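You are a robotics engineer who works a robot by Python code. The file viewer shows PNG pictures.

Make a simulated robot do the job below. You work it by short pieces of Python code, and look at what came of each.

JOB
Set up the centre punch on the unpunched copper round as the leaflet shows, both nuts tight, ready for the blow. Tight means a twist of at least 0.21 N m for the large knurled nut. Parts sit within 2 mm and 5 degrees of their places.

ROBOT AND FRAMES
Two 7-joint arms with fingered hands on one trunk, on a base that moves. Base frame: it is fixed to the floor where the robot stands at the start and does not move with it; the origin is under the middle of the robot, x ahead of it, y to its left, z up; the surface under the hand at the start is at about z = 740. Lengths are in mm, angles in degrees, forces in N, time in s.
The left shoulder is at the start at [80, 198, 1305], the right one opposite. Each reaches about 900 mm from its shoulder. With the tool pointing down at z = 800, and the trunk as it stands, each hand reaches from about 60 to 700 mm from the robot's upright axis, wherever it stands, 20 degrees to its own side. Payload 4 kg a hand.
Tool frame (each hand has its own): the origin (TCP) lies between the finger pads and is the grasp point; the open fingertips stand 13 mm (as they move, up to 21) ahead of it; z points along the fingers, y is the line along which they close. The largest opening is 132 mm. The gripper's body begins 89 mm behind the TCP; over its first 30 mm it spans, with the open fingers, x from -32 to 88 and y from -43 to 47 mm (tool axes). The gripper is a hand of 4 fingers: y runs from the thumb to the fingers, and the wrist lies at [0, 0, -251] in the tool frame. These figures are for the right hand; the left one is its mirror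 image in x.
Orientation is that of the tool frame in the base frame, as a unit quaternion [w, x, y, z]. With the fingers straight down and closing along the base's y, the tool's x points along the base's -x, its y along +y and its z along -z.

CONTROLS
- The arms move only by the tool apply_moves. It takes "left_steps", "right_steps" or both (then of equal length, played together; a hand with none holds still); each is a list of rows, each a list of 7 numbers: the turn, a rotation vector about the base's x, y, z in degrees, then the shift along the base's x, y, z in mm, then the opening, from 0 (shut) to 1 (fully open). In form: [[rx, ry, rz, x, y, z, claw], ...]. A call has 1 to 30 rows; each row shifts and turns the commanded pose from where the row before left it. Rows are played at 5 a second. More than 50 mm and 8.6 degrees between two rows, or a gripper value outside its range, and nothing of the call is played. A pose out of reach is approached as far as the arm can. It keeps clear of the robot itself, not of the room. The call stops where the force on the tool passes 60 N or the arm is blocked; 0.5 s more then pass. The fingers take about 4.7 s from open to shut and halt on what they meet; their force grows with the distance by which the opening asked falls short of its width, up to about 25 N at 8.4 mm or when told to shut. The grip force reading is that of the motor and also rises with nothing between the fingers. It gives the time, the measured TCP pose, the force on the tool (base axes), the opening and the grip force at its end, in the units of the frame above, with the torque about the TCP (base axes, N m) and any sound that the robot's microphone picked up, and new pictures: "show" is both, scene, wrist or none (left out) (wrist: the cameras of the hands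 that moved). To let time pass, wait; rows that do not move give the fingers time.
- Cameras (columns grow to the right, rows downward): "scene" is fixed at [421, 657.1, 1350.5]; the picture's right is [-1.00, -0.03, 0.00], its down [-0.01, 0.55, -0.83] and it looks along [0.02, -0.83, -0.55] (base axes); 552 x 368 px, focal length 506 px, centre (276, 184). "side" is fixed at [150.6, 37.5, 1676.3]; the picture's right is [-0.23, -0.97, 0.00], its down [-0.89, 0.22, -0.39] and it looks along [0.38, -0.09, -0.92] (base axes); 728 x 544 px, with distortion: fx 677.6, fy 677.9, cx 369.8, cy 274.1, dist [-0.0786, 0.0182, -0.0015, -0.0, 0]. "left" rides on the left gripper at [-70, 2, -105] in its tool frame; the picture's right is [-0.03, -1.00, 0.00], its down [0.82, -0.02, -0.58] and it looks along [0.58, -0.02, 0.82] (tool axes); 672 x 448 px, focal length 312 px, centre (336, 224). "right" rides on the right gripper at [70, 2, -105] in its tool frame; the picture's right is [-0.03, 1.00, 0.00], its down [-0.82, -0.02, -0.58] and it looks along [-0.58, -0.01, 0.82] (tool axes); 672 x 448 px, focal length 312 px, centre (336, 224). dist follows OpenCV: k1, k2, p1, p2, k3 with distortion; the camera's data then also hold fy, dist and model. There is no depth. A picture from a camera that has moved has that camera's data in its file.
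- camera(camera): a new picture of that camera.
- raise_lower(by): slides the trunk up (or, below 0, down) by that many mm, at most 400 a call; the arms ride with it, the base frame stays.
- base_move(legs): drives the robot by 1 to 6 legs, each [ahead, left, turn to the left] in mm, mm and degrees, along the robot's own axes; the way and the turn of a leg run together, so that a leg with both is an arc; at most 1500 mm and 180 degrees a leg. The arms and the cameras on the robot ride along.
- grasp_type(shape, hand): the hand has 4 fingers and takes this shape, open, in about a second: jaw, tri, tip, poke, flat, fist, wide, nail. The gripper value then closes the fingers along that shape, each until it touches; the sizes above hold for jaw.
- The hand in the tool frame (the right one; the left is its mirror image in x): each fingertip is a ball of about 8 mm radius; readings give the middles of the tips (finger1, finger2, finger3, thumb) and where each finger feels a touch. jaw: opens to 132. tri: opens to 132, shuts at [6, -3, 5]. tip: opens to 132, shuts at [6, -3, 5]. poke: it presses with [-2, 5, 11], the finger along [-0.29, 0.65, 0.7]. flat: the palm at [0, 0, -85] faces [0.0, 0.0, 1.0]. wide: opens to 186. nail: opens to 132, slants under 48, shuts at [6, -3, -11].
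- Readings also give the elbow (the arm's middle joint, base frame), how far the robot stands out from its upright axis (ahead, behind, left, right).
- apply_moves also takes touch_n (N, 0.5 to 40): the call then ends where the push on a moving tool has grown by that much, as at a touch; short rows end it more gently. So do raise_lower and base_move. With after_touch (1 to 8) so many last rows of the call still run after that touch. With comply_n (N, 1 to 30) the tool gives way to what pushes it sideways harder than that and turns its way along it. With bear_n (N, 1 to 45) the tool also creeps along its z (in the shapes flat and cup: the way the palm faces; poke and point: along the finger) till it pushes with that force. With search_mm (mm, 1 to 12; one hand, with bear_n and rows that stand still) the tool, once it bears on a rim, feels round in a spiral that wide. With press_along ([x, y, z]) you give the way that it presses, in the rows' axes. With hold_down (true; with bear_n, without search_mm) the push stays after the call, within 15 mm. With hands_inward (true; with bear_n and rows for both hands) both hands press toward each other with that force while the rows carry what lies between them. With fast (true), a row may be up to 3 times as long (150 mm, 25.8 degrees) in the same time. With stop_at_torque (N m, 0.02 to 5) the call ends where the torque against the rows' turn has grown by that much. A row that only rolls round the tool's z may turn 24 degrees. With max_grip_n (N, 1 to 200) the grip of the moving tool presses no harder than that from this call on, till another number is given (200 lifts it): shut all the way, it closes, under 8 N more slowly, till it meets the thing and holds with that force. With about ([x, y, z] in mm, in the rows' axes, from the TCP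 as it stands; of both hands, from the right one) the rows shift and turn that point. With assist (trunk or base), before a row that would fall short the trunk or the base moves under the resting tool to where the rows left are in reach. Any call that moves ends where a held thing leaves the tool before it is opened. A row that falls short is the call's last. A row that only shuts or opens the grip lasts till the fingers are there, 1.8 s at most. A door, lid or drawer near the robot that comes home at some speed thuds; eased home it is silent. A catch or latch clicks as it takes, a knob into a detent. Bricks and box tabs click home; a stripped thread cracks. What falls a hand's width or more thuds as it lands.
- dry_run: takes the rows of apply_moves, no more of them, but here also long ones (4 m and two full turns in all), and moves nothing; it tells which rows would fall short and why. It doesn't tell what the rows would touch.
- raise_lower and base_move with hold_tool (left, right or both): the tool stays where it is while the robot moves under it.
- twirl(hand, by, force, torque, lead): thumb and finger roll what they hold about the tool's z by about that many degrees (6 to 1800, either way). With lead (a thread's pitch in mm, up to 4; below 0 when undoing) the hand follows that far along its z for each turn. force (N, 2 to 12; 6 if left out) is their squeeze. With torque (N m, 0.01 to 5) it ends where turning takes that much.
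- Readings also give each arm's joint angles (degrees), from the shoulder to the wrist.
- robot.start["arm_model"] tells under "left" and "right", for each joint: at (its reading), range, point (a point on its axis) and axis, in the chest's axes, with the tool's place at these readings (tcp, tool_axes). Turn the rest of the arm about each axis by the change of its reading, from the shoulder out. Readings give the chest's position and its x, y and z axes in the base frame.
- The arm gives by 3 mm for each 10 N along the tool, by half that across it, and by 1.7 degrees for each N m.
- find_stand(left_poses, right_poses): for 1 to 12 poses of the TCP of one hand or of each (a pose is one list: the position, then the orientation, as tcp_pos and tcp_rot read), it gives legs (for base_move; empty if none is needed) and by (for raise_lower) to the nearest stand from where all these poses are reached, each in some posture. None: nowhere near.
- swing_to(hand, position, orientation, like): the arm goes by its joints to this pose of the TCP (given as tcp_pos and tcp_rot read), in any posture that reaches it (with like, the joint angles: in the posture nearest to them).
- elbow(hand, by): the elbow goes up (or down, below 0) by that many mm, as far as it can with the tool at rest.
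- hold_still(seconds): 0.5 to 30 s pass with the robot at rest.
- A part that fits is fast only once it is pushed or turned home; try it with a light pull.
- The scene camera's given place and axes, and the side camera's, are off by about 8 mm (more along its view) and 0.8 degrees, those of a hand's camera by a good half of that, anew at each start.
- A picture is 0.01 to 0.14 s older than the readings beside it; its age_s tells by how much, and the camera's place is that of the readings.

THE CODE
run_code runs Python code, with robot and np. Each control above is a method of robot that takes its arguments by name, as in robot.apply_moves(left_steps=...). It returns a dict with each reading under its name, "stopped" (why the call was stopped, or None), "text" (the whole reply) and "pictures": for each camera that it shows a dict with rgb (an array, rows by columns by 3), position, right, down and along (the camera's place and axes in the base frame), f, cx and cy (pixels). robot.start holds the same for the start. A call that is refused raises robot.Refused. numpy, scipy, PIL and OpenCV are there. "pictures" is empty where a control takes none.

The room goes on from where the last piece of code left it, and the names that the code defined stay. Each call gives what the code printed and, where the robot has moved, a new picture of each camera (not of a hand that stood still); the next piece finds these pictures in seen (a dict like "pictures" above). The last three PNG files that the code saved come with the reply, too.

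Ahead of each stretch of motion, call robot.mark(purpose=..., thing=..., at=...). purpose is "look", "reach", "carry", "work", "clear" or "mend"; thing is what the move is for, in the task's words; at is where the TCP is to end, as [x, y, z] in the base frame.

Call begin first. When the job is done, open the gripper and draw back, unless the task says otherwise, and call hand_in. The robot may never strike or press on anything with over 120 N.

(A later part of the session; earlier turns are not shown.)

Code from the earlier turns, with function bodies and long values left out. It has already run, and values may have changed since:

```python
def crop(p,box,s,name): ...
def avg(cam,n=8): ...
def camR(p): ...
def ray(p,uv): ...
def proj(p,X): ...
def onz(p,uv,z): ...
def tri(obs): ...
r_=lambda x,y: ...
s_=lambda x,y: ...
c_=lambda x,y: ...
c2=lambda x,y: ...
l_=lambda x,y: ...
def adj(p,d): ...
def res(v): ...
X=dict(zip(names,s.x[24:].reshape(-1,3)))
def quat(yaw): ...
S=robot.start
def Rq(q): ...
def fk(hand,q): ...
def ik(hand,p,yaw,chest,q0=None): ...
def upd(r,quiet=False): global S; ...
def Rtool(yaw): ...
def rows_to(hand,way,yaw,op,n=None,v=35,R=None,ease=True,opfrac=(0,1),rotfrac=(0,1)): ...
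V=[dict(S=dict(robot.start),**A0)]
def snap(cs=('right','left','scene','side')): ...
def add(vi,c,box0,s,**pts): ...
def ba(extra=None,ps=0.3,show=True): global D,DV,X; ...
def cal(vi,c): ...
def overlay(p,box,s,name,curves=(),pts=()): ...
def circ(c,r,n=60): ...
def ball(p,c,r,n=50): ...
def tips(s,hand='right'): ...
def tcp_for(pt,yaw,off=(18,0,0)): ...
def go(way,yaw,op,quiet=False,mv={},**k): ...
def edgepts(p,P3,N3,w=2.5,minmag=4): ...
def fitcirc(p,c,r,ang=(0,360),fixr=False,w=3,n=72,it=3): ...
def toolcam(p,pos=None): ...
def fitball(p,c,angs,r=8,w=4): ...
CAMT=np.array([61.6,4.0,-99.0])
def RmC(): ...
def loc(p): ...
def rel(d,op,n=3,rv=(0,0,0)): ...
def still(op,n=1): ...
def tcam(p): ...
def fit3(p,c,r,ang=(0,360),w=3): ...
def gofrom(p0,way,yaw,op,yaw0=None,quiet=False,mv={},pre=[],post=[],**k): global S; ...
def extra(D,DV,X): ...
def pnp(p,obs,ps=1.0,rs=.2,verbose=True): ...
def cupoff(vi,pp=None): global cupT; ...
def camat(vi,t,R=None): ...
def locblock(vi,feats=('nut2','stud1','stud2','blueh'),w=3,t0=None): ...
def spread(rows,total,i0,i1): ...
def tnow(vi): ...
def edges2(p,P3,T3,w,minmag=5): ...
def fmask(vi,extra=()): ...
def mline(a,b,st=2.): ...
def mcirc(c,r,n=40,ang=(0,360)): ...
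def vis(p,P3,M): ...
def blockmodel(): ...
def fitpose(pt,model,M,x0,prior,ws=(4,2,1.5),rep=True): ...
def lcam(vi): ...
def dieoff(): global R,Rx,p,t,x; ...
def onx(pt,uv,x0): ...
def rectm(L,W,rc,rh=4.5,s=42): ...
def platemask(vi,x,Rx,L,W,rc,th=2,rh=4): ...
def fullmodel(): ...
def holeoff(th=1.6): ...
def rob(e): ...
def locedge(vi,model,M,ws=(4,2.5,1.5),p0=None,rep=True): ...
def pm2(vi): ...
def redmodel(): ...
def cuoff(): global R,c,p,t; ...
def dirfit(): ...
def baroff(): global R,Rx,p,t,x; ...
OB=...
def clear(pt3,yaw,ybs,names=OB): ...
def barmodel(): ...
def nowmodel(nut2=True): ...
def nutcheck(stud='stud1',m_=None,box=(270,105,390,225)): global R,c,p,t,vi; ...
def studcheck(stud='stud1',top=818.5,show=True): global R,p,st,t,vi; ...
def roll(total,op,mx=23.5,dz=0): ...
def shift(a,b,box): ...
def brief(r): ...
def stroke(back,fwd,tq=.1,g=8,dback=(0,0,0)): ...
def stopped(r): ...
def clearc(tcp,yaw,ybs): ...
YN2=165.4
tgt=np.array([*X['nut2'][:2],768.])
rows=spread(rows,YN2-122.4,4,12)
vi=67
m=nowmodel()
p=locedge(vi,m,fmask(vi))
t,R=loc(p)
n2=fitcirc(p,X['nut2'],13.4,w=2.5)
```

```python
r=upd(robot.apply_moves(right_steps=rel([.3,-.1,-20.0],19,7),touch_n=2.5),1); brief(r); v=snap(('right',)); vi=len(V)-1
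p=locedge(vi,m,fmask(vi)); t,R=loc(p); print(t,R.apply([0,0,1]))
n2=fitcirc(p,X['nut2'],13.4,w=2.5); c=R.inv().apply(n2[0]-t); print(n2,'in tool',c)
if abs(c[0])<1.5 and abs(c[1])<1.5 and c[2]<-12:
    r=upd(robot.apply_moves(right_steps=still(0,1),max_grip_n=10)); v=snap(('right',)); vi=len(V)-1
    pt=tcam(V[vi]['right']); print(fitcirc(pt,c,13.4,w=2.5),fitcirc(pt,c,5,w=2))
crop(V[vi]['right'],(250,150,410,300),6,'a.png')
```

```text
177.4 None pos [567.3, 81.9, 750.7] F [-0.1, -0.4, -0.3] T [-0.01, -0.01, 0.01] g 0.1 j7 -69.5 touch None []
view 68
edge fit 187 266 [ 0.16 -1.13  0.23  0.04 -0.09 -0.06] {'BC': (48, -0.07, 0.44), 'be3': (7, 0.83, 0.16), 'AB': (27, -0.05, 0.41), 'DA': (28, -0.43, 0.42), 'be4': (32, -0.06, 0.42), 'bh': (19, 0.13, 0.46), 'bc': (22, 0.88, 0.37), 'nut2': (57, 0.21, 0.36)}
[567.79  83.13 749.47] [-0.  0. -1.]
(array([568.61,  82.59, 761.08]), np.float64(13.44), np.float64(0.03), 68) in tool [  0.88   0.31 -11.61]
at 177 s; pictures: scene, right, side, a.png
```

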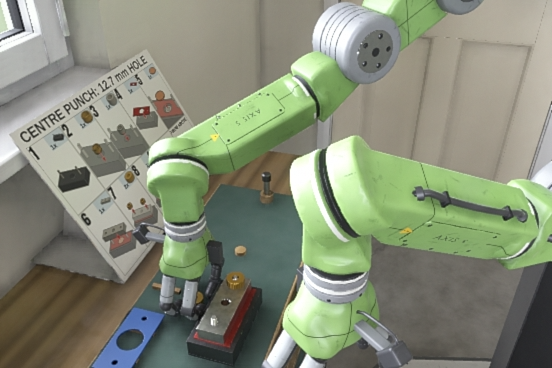

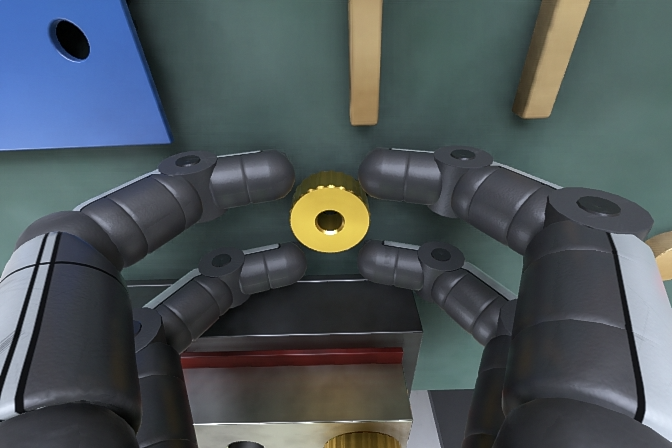

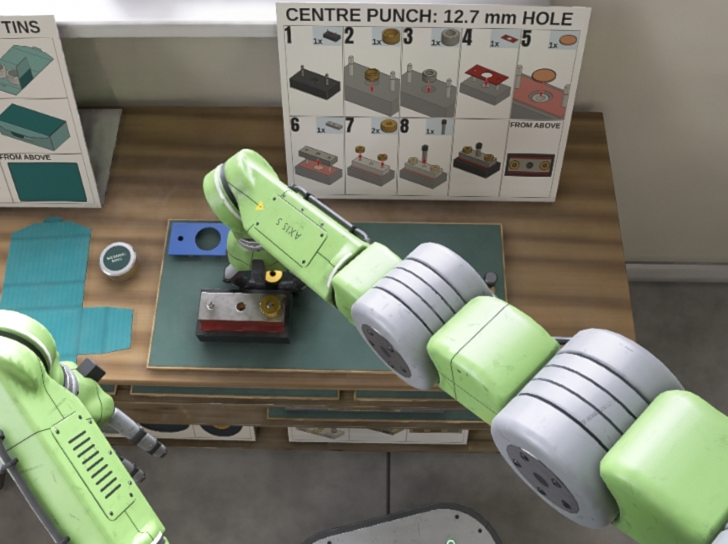

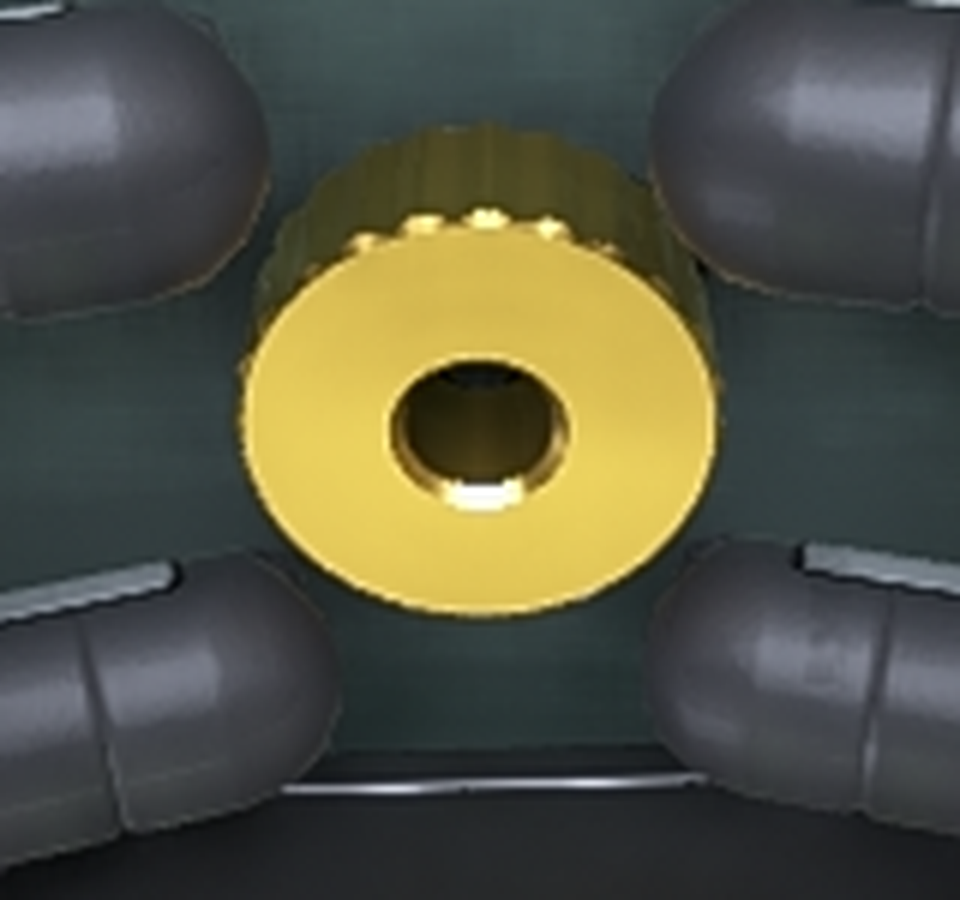

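```python
r=upd(robot.apply_moves(right_steps=[[0,0,0,.4,-.2,-.8,16/132],[0,0,0,.3,-.1,-.7,16/132]],touch_n=2.5),1); brief(r)
r=upd(robot.apply_moves(right_steps=still(0,1),max_grip_n=10)); v=snap(('right',)); vi=len(V)-1
p=locedge(vi,m,fmask(vi)); t,R=loc(p); print(t,R.apply([0,0,1]))
n2=fitcirc(p,X['nut2'],5,w=3); c=R.inv().apply(n2[0]-t); print(n2,'in tool',c)
crop(V[vi]['right'],(250,150,410,300),6,'a.png')
```

```text
178.3 None pos [567.9, 81.0, 747.5] F [-0.6, 0.5, 0.1] T [-0.05, 0.02, 0.04] g 0.1 j7 -68.6 touch None []
clock: 180.0
right_tcp_pos: [567.6, 80.9, 747.3]
right_tcp_rot: [0.001, 0.991, -0.133, -0.003]
right_ft_force: [0.2, 0.2, 0.2]
right_mean force: [-0.17, -0.16, 0.16]
right_torque: [-0.01, -0.01, 0.01]
right_gripper_width: 0.0
right_grasp_force: 9.5
right_shape: nail
right_fingertips: [[18.1, 5.9, -11.3], [-17.3, 4.5, -10.8], [-18.5, -6.6, -10.9], [18.8, -7.4, -12.1]]
right_touch: [[15.2, 1.7, -9.4], [-16.4, 1.0, -7.1], [-15.7, -2.7, -7.7], [14.6, -3.6, -10.9]]
right_joint angles: [-29.7, 55.5, -5.7, 19.2, 156.7, 81.9, -68.6]
right joints allow a turn about the tool's z of: [240.0, -100.0]
view 69
edge fit 83 174 [-0.01 -0.88 -0.72  0.02 -0.07 -0.01] {'BC': (7, 1.56, 0.06), 'be3': (3, 1.1, 0.17), 'AB': (24, 0.1, 0.37), 'DA': (24, -0.34, 0.49), 'be4': (32, -0.21, 0.41), 'bh': (20, 0.22, 0.28)}
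[568.86  82.39 746.75] [-0.01  0.   -1.  ]
(array([568.41,  84.06, 761.08]), np.float64(5.13), np.float64(0.04), 71) in tool [ -0.97  -1.47 -14.32]
at 180 s; pictures: scene, right, side, a.png
```

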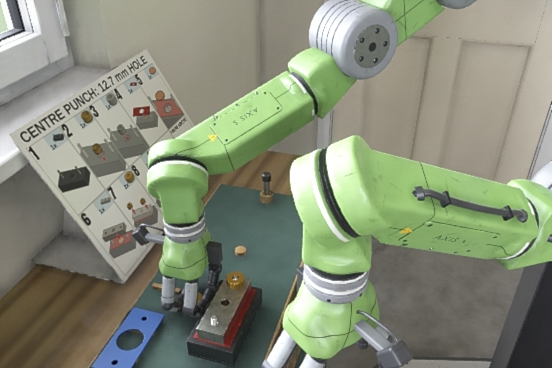

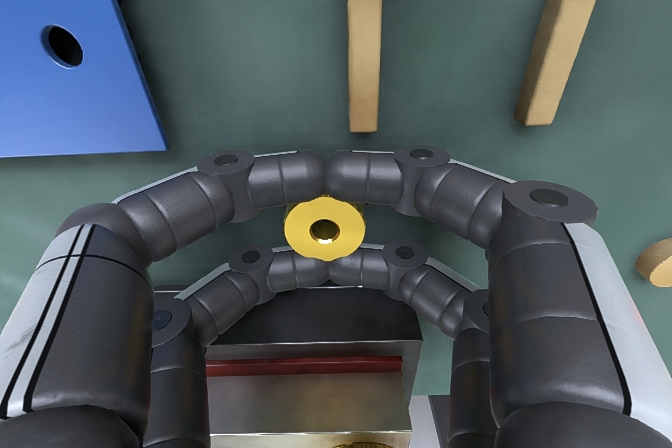

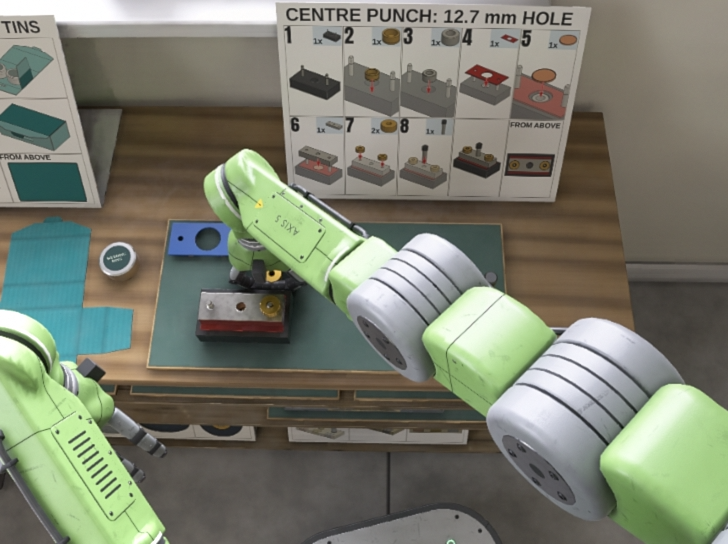

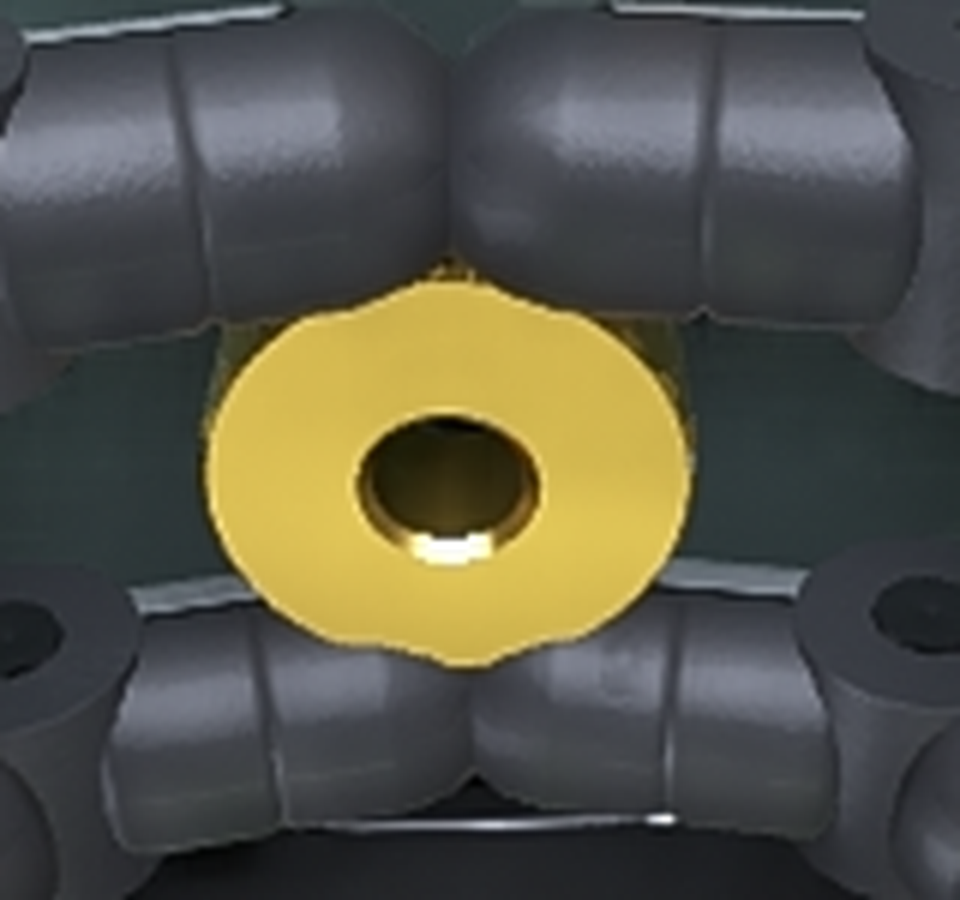

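```python
Y2=243
tgt=tcp_for([*X['stud2'][:2],819],Y2,(0,-1.3,0))
robot.mark(purpose='carry',thing='second knurled nut',at=[float(tgt[0]),float(tgt[1]),805.])
r=upd(robot.apply_moves(right_steps=[[0,0,0,0,0,3,0],[0,0,0,0,0,6,0]]),1); brief(r); v=snap(('right',)); vi=len(V)-1
pt=tcam(V[vi]['right']); h=fitcirc(pt,c,5.1,w=3); print(h,c)
crop(V[vi]['right'],(250,150,410,300),6,'a.png')
if np.linalg.norm(h[0]-c)<1.0 and abs(h[1]-5.13)<.25 and h[2]<.12:
    t=t+[0,0,9]; S['right_tcp_pos']=list(t)
    rows=rows_to('right',[[t[0]+.5,t[1],836],[tgt[0],tgt[1],836],tgt],Y2,0,n=21); rows=spread(rows,Y2-164.7,9,21)
    print(np.cumsum(np.array(rows),0)[:,2:6].round(0).tolist())
    dr=robot.dry_run(right_steps=rows)['text']; print(dr)
    if dr.startswith('every'):
        r=upd(robot.apply_moves(right_steps=rows)); v=snap(('right','left'))
```

```text
180.8 None pos [568.9, 81.4, 756.8] F [0.1, 0.4, -1.5] T [0.03, 0.0, 0.01] g 10.2 j7 -70.8 touch [[15.1, 2.1, -10.7], [-15.1, -0.4, -5.6], [-14.3, -3.1, -6.5], [14.3, -2.1, -6.6]] []
view 70
(array([ -1.13,  -1.4 , -14.32]), np.float64(5.12), np.float64(0.03), 71) [ -0.97  -1.47 -14.32]
[[0.0, 0.0, 0.0, 1.0], [0.0, 0.0, 0.0, 5.0], [0.0, 0.0, 0.0, 10.0], [0.0, 0.0, 0.0, 17.0], [0.0, 0.0, 0.0, 26.0], [0.0, 0.0, 0.0, 36.0], [0.0, 0.0, 0.0, 47.0], [0.0, -1.0, 2.0, 58.0], [0.0, -4.0, 8.0, 69.0], [3.0, -8.0, 17.0, 77.0], [8.0, -14.0, 27.0, 80.0], [16.0, -20.0, 39.0, 80.0], [23.0, -26.0, 50.0, 80.0], [31.0, -31.0, 60.0, 80.0], [39.0, -36.0, 70.0, 80.0], [47.0, -41.0, 79.0, 80.0], [55.0, -45.0, 86.0, 79.0], [63.0, -47.0, 89.0, 73.0], [70.0, -47.0, 89.0, 68.0], [76.0, -47.0, 89.0, 64.0], [78.0, -47.0, 89.0, 63.0]]
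every row is in reach
right fingertips at the last pose, as now bent (base frame): [[535.0, 184.0, 831.0], [518.0, 153.0, 831.0], [508.0, 158.0, 831.0], [524.0, 191.0, 831.0]]
clock: 185.5
right_tcp_pos: [521.4, 170.5, 818.3]
right_tcp_rot: [0.003, 0.853, 0.522, -0.001]
right_ft_force: [0.3, -0.3, -0.8]
right_torque: [0.02, -0.05, -0.07]
right_gripper_width: 0.0
right_grasp_force: 9.7
right_shape: nail
right_fingertips: [[18.1, 5.9, -11.3], [-17.3, 4.5, -10.8], [-18.5, -6.6, -10.9], [18.8, -7.4, -12.1]]
right_touch: [[14.6, 1.2, -10.6], [-15.4, 0.4, -5.8], [-15.1, -3.7, -7.8], [14.2, -1.5, -6.9]]
right_joint angles: [-40.0, 40.7, 20.9, 21.6, 148.8, 100.2, -143.8]
right joints allow a turn about the tool's z of: [320.0, -30.0]
view 71
at 185 s; pictures: scene, right, side, a.png
```

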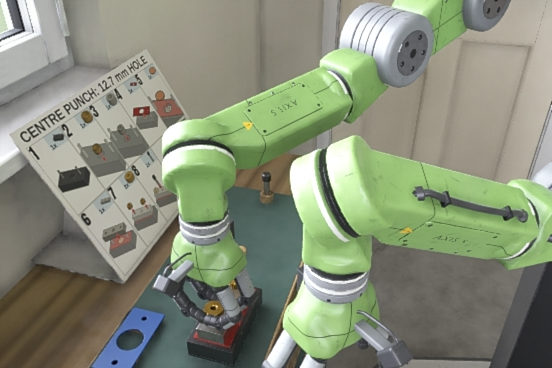

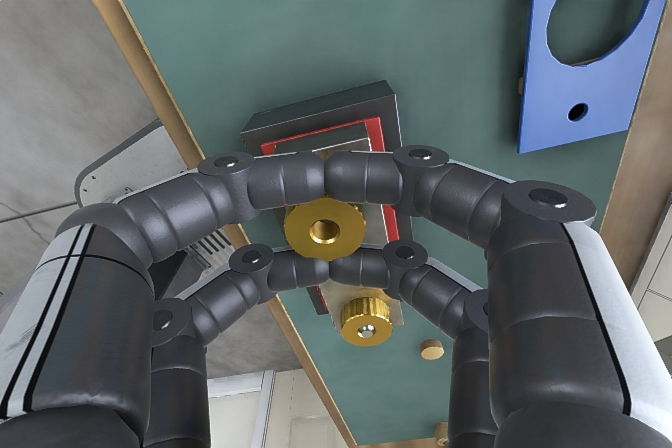

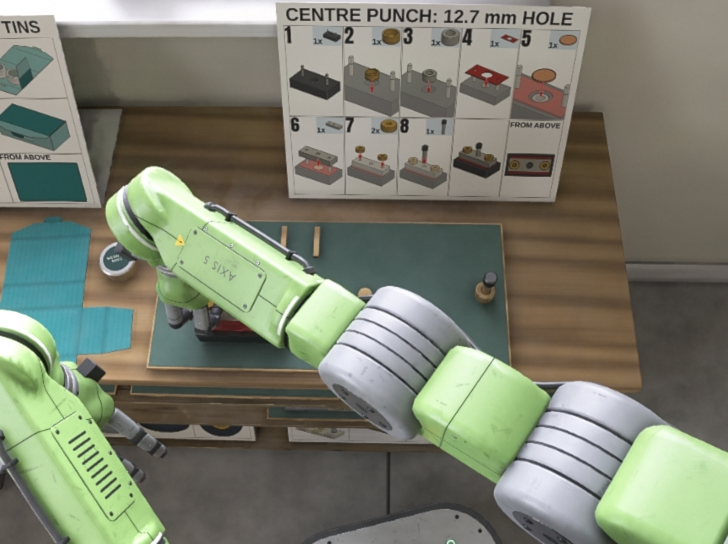

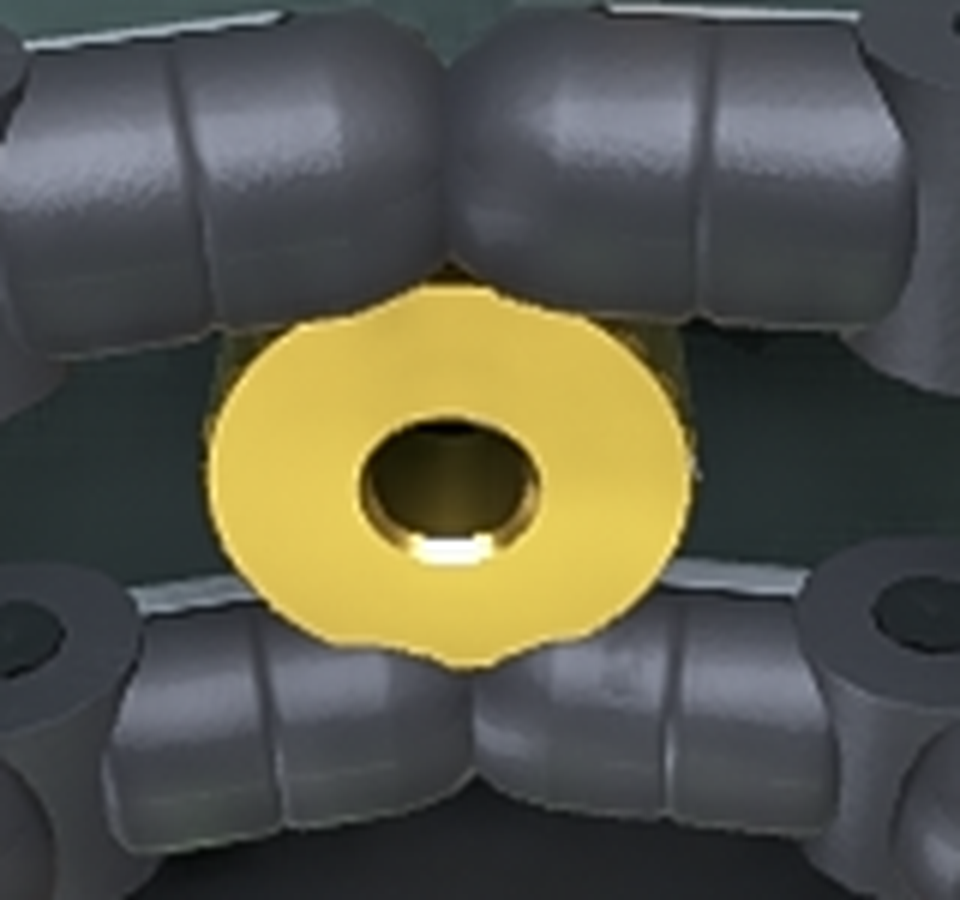

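```python
vi=71
m=nowmodel(False); m['n1']=mcirc([*X['stud1'][:2],815.27],13.45,50); mm={k:v for k,v in m.items() if k not in('s2','bh')}
pt=tcam(V[vi]['right']); h=fitcirc(pt,c,5.1,w=3); o=fitcirc(pt,c,13.45,[(50,130),(230,310)],w=2); print(h,o)
cc=CAMT+(h[0]-CAMT)*CAMT[0]/(CAMT[0]-h[0][0]); print('if on x=0',cc)
p=locedge(vi,mm,fmask(vi,[(c+[0,0,5],17)])); t,R=loc(p); print(t,R.apply([0,0,1]))
cs=[t+R.apply(x) for x in (h[0],cc)]; print(cs,X['stud2'])
overlay(p,(220,60,460,360),3.5,'a.png',[v[0] for v in m.values()])
overlay(lcam(vi),(315,300,425,410),9,'b.png',[circ(cs[0],13.5),circ(X['stud2'],3)]+[v[0] for v in barmodel().values()],cs)
```

```text
(array([ -1.12,  -1.37, -14.32]), np.float64(5.16), np.float64(0.06), 70) (array([ -0.83,  -1.36, -14.32]), np.float64(13.62), np.float64(0.11), 29)
if on x=0 [  0.    -1.28 -15.84]
edge fit 130 208 [ 1.43  0.21  0.61 -0.    0.13 -0.18] {'s1': (30, 0.06, 0.67), 'BC': (12, 0.35, 0.5), 'be3': (7, -0.53, 0.55), 'AB': (14, -0.65, 1.01), 'DA': (12, 0.23, 0.49), 'be4': (6, -0.8, 0.55), 'be2': (19, 0.31, 0.3), 'be1': (7, 0.13, 0.52), 'CD': (33, 0.05, 0.48), 'n1': (50, -0.24, 0.63)}
[521.78 171.19 818.73] [-0.   -0.01 -1.  ]
[array([520.06, 170.9 , 833.05]), array([520.65, 171.87, 834.56])] [520.98 172.3  817.1 ]
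at 185 s; pictures: a.png, b.png
```

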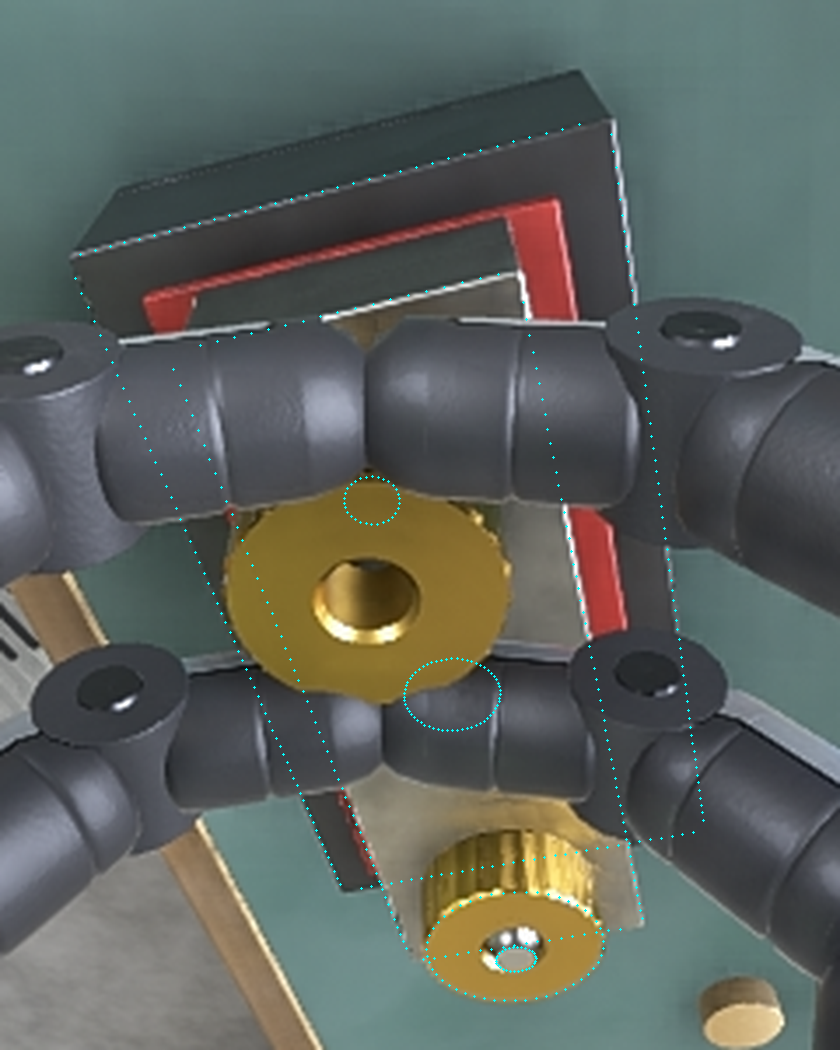

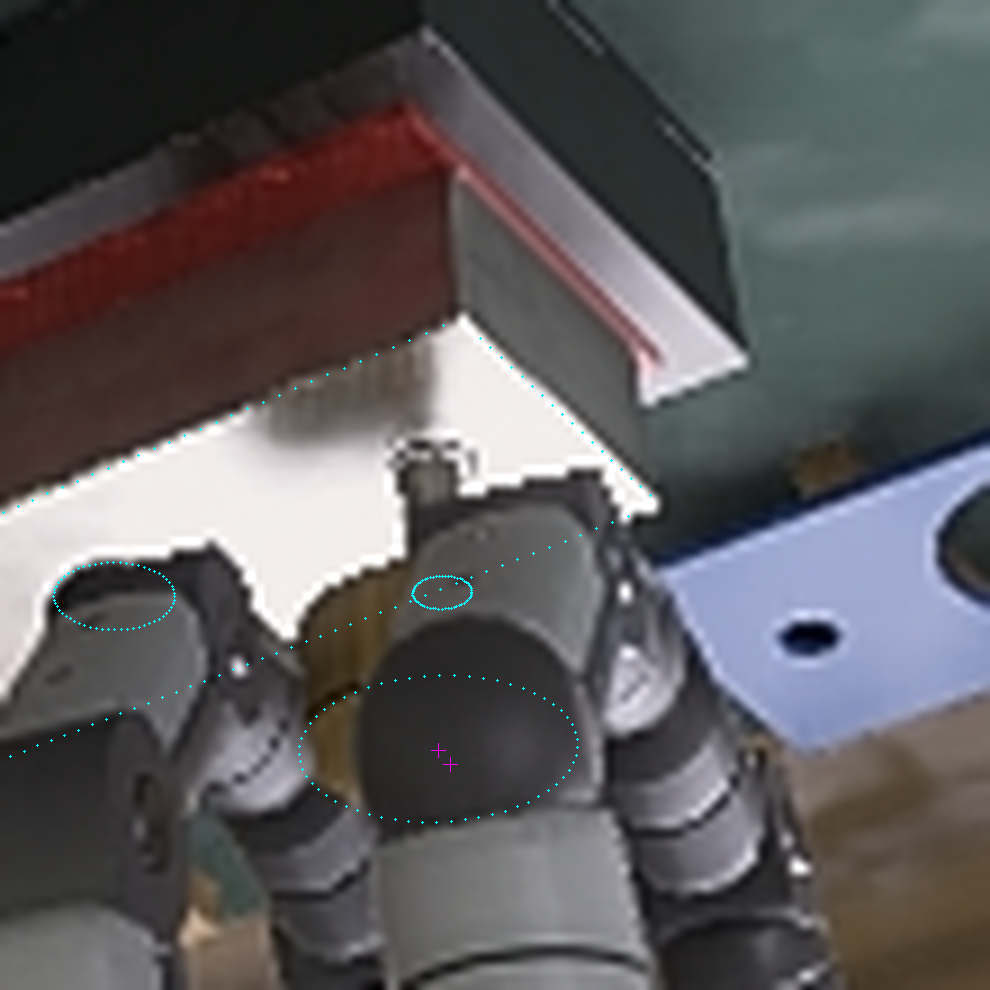

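```python
rows=[[0,0,0,.4,.5,-.7,0],[0,0,0,.1,.3,-1.2,0]]+[[0,0,0,0,0,-1.2,0]]*3+[[0,0,0,0,0,-1.6,0]]*4+[[0,0,0,0,0,-.8,0]]*6
r=upd(robot.apply_moves(right_steps=rows,touch_n=2)); v=snap(('right','left'))
m={k:v for k,v in m.items() if k!='s2'}
studcheck('stud2',819.3)
```

```text
clock: 188.7
right_tcp_pos: [521.5, 171.7, 805.4]
right_tcp_rot: [0.004, 0.854, 0.521, -0.002]
right_ft_force: [1.4, -0.3, -2.2]
right_torque: [-0.03, 0.06, 0.01]
right_gripper_width: 0.0
right_grasp_force: 10.3
right_shape: nail
right_fingertips: [[18.1, 5.9, -11.3], [-17.3, 4.5, -10.8], [-18.5, -6.2, -10.8], [17.6, -6.5, -11.5]]
right_touch: [[15.0, 1.9, -11.2], [-14.8, 0.5, -5.9], [-14.9, -2.3, -6.6], [13.5, -1.7, -6.6]]
right_joint angles: [-40.1, 44.1, 15.7, 20.4, 150.5, 96.3, -141.9]
right joints allow a turn about the tool's z of: [310.0, -30.0]
stopped in row 14 (right hand): the force on the tool changed by as much as was asked; the commanded pose now lies on the row's line, as far along as the tool got
view 72
edge fit 164 248 [ 0.63 -0.32  1.32  0.07  0.02 -0.13] {'s1': (28, 0.01, 0.55), 'BC': (23, 0.2, 0.21), 'be3': (10, 0.5, 0.8), 'AB': (13, 0.8, 1.05), 'DA': (8, -0.25, 0.65), 'be4': (8, -0.42, 0.68), 'be2': (26, 0.18, 0.23), 'bh': (20, 0.0, 0.17), 'bc': (10, 1.23, 0.14), 'CD': (33, 0.04, 0.51), 'n1': (48, -0.33, 0.62)}
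t [522.5  172.15 804.4 ] [-0.   -0.01 -1.  ]
stud fit (array([521.26, 172.54, 817.1 ]), np.float64(3.02), np.float64(0.03), 67) in tool [ -0.31  -1.26 -12.71]
nut (array([521.25, 172.53, 819.3 ]), np.float64(13.41), np.float64(0.07), 58) top on axis [521.26 172.55 819.32]
at 189 s; pictures: scene, right, side, a.png, b.png
```

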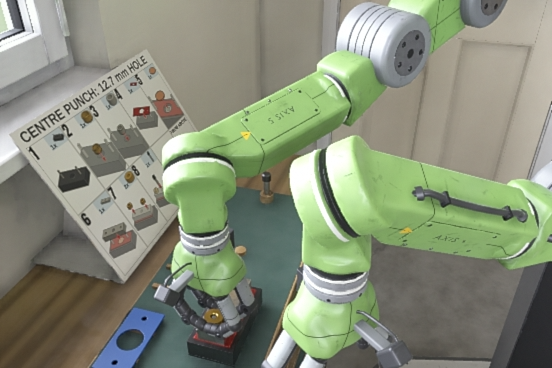

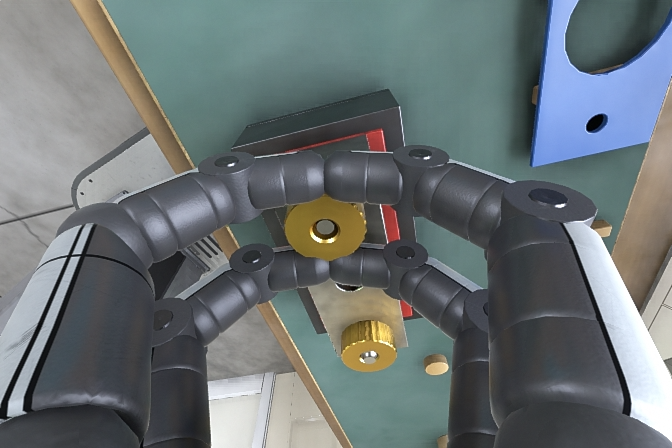

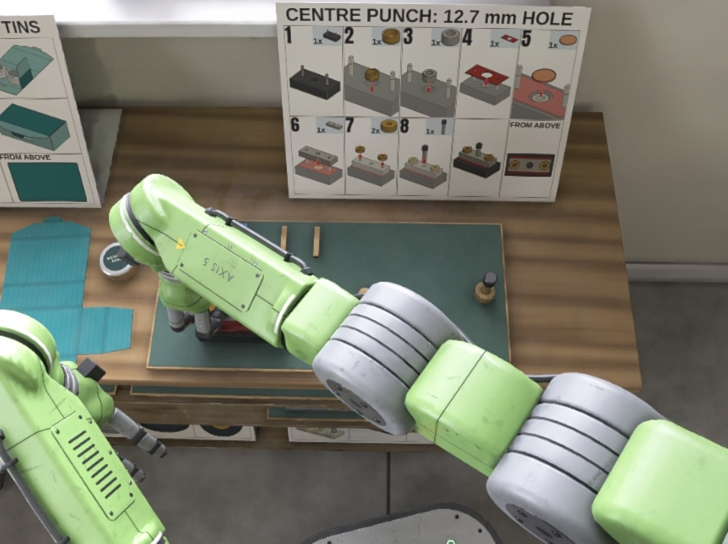

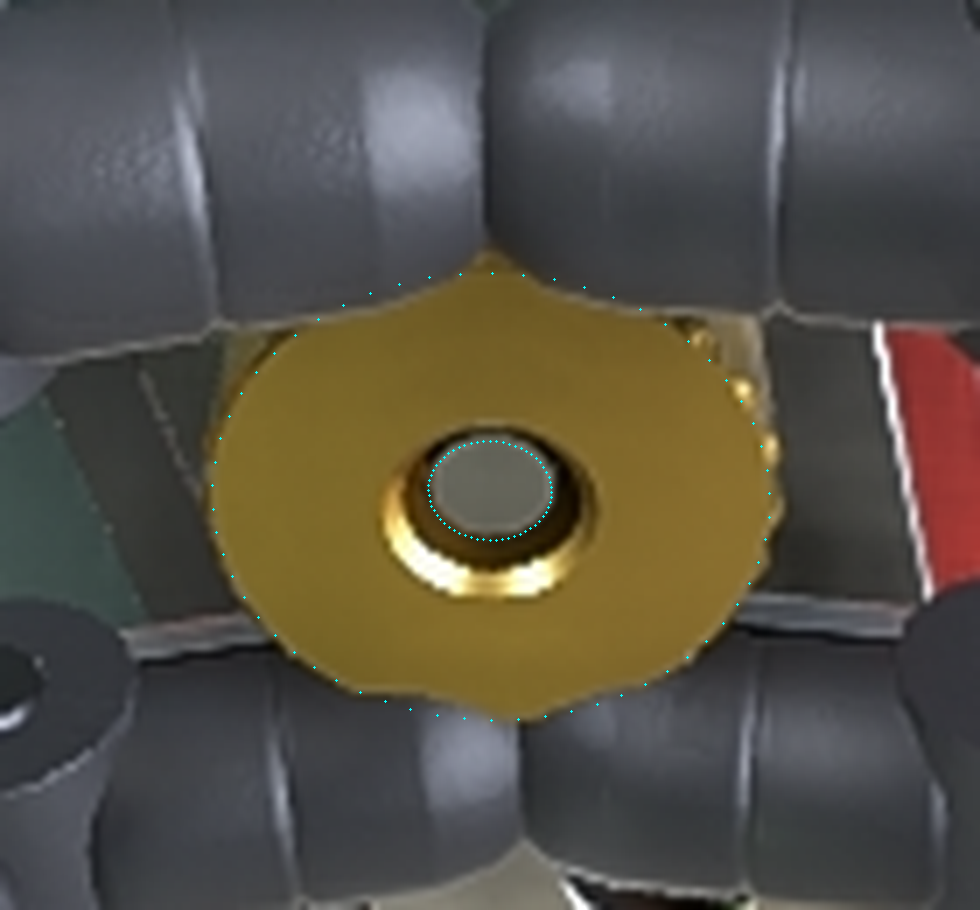

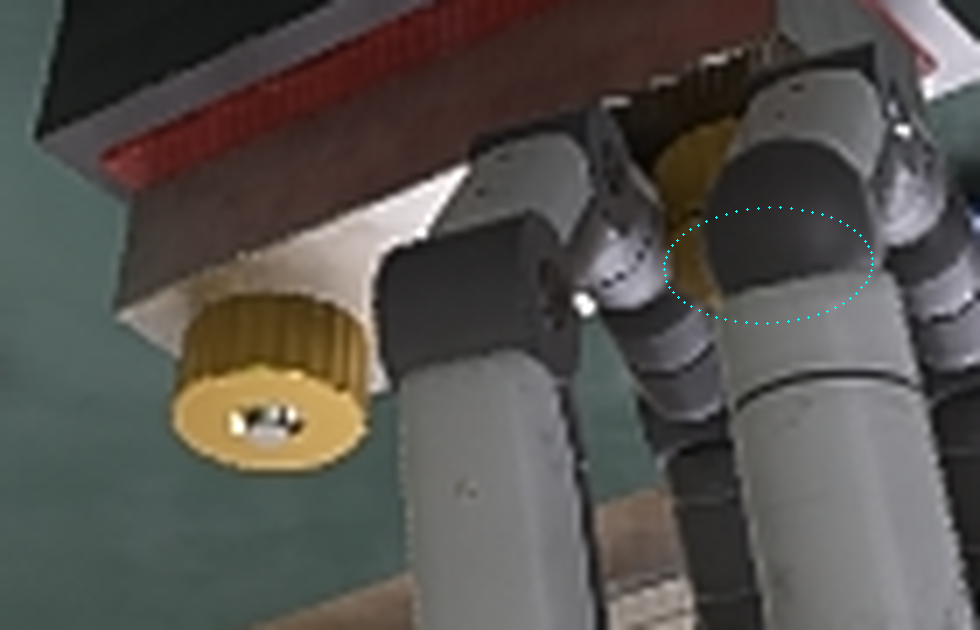

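```python
robot.mark(purpose='work',thing='second knurled nut',at=[521.2,172.5,803.3])
rows=[[0,0,0,-1.0,.3,-1.1,0]]+roll(300,0)
dr=robot.dry_run(right_steps=rows)['text']; print(dr)
if dr.startswith('every'):
    r=upd(robot.apply_moves(right_steps=rows,max_grip_n=8,stop_at_torque=.14)); v=snap(('right','left')); studcheck('stud2',818.3)
```

```text
every row is in reach
right fingertips at the last pose, as now bent (base frame): [[517.0, 190.0, 815.0], [535.0, 160.0, 814.0], [526.0, 154.0, 814.0], [506.0, 183.0, 815.0]]
clock: 192.0
right_tcp_pos: [521.9, 173.0, 803.8]
right_tcp_rot: [0.002, 0.479, 0.878, -0.003]
right_ft_force: [3.4, 3.8, -0.4]
right_torque: [0.0, -0.01, 0.04]
right_gripper_width: 0.0
right_grasp_force: 8.0
right_shape: nail
right_fingertips: [[18.1, 5.9, -11.3], [-17.3, 4.5, -10.8], [-17.5, -5.0, -11.4], [18.8, -6.3, -11.9]]
right_touch: [[15.1, 2.9, -10.1], [-15.7, 1.1, -6.9], [-15.0, -2.0, -8.1], [15.5, -2.4, -9.6]]
right_joint angles: [-40.2, 49.2, -2.8, 38.6, 147.6, 102.6, 155.4]
right joints allow a turn about the tool's z of: [10.0, -330.0]
view 73
edge fit 35 45 [ 0.2   0.13  0.34 -0.01  0.03 -0.02] {'BC': (18, 0.09, 0.36), 'AB': (1, -0.0, 0.0), 'DA': (3, 0.03, 0.08), 'be4': (1, -0.23, 0.0), 'be2': (1, 1.04, 0.0), 'be1': (1, -0.76, 0.0), 'CD': (17, -0.09, 0.49)}
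t [521.38 173.09 803.58] [ 0.   -0.01 -1.  ]
stud fit (array([521.13, 172.42, 817.1 ]), np.float64(3.14), np.float64(0.03), 72) in tool [ -0.53  -0.63 -13.52]
nut (array([521.17, 172.43, 818.3 ]), np.float64(13.51), np.float64(0.04), 53) top on axis [521.17 172.44 818.31]
at 192 s; pictures: scene, right, side, a.png, b.png
```

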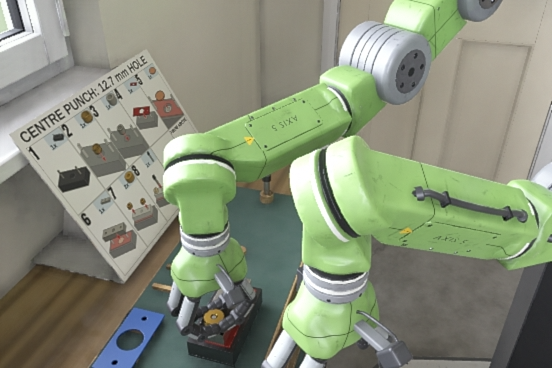

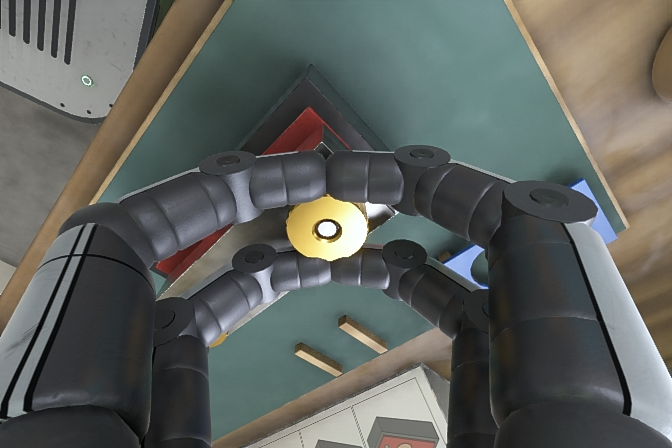

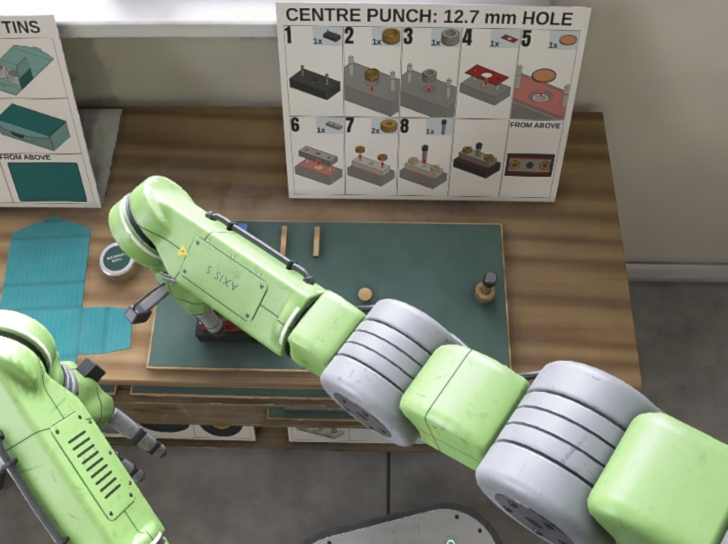

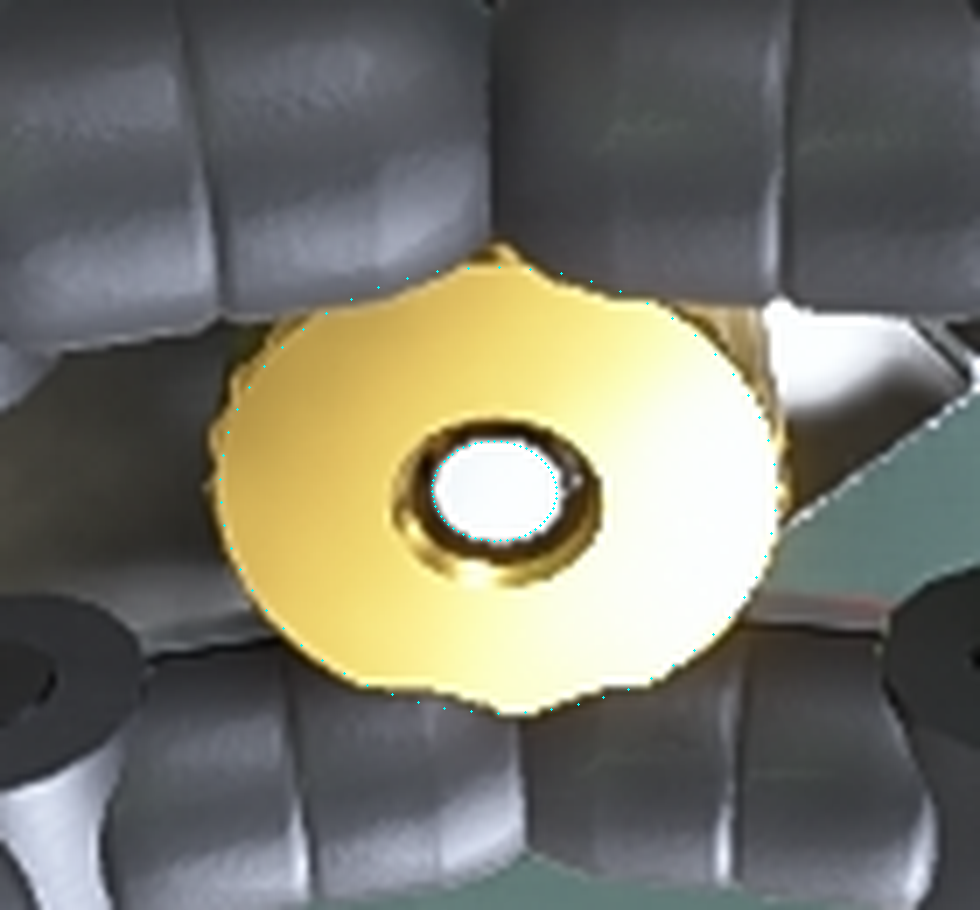

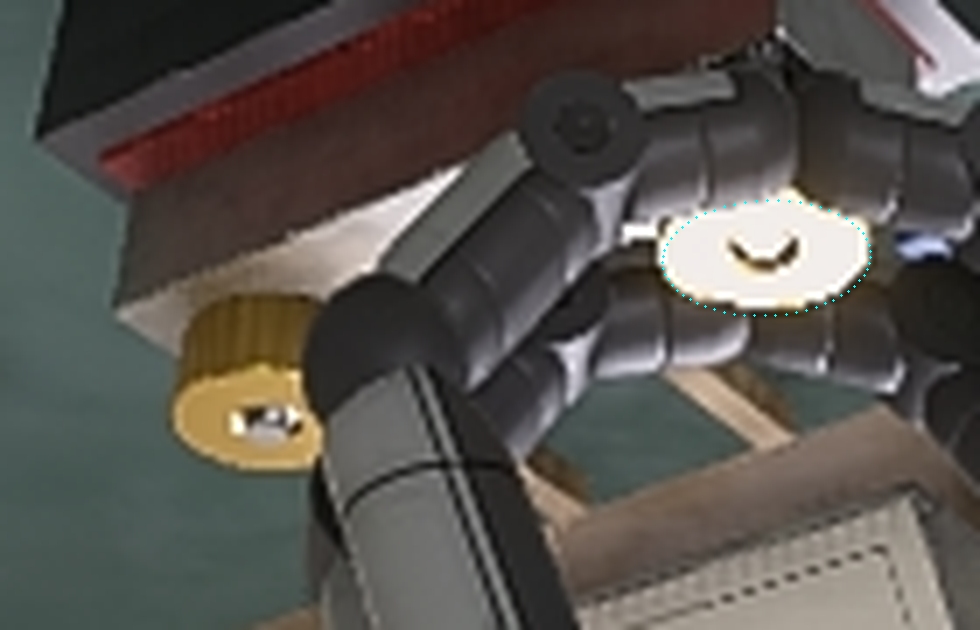

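```python
for top in (817.3,816.25):
    r=stroke(300,300); v=snap(('right','left')); studcheck('stud2',top)
    if stopped(r): break
```

```text
196.9 None pos [521.2, 172.5, 803.2] F [-0.3, 0.1, -0.2] T [0.03, 0.0, 0.01] g 0.0 j7 -141.8 touch None []
201.3 None pos [522.0, 172.8, 801.7] F [1.0, 2.4, -0.1] T [-0.02, -0.02, 0.03] g 8.1 j7 155.4 touch [[14.5, 3.5, -10.5], None, [-15.8, -3.8, -11.2], [14.1, -3.2, -8.9]] []
view 74
edge fit 34 44 [-0.32  0.89  1.31 -0.04 -0.01 -0.02] {'BC': (18, 0.11, 0.36), 'AB': (1, -0.66, 0.0), 'DA': (4, 0.32, 0.17), 'be4': (3, -0.06, 0.16), 'CD': (17, -0.01, 0.57)}
t [521.35 173.46 801.77] [-0. -0. -1.]
stud fit (array([521.04, 172.57, 817.1 ]), np.float64(3.12), np.float64(0.03), 70) in tool [ -0.63  -0.78 -15.33]
nut (array([521.07, 172.62, 817.3 ]), np.float64(13.5), np.float64(0.04), 67) top on axis [521.08 172.59 817.26]
205.4 None pos [522.4, 172.4, 802.9] F [0.7, 0.7, 0.0] T [-0.01, 0.01, 0.03] g 0.0 j7 -142.0 touch None []
210.0 None pos [521.6, 173.1, 803.4] F [1.7, 3.1, 0.2] T [0.03, 0.0, 0.03] g 8.0 j7 155.5 touch [[14.4, 1.8, -9.1], [-13.8, 1.1, -7.4], [-15.8, -4.0, -11.9], [13.8, -4.1, -8.9]] []
view 75
edge fit 34 46 [-0.54  0.87  0.43 -0.02 -0.01 -0.02] {'BC': (19, -0.02, 0.53), 'DA': (3, 0.2, 0.15), 'be4': (3, 0.07, 0.09), 'be1': (1, -1.58, 0.0), 'CD': (18, 0.01, 0.51)}
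t [521.61 173.29 801.96] [ 0.01 -0.01 -1.  ]
stud fit (array([520.87, 172.76, 817.1 ]), np.float64(3.09), np.float64(0.04), 70) in tool [ -0.22  -0.9  -15.15]
nut (array([520.89, 172.82, 816.25]), np.float64(13.43), np.float64(0.04), 54) top on axis [520.91 172.78 816.19]
at 210 s; pictures: scene, side, a.png, b.png
```

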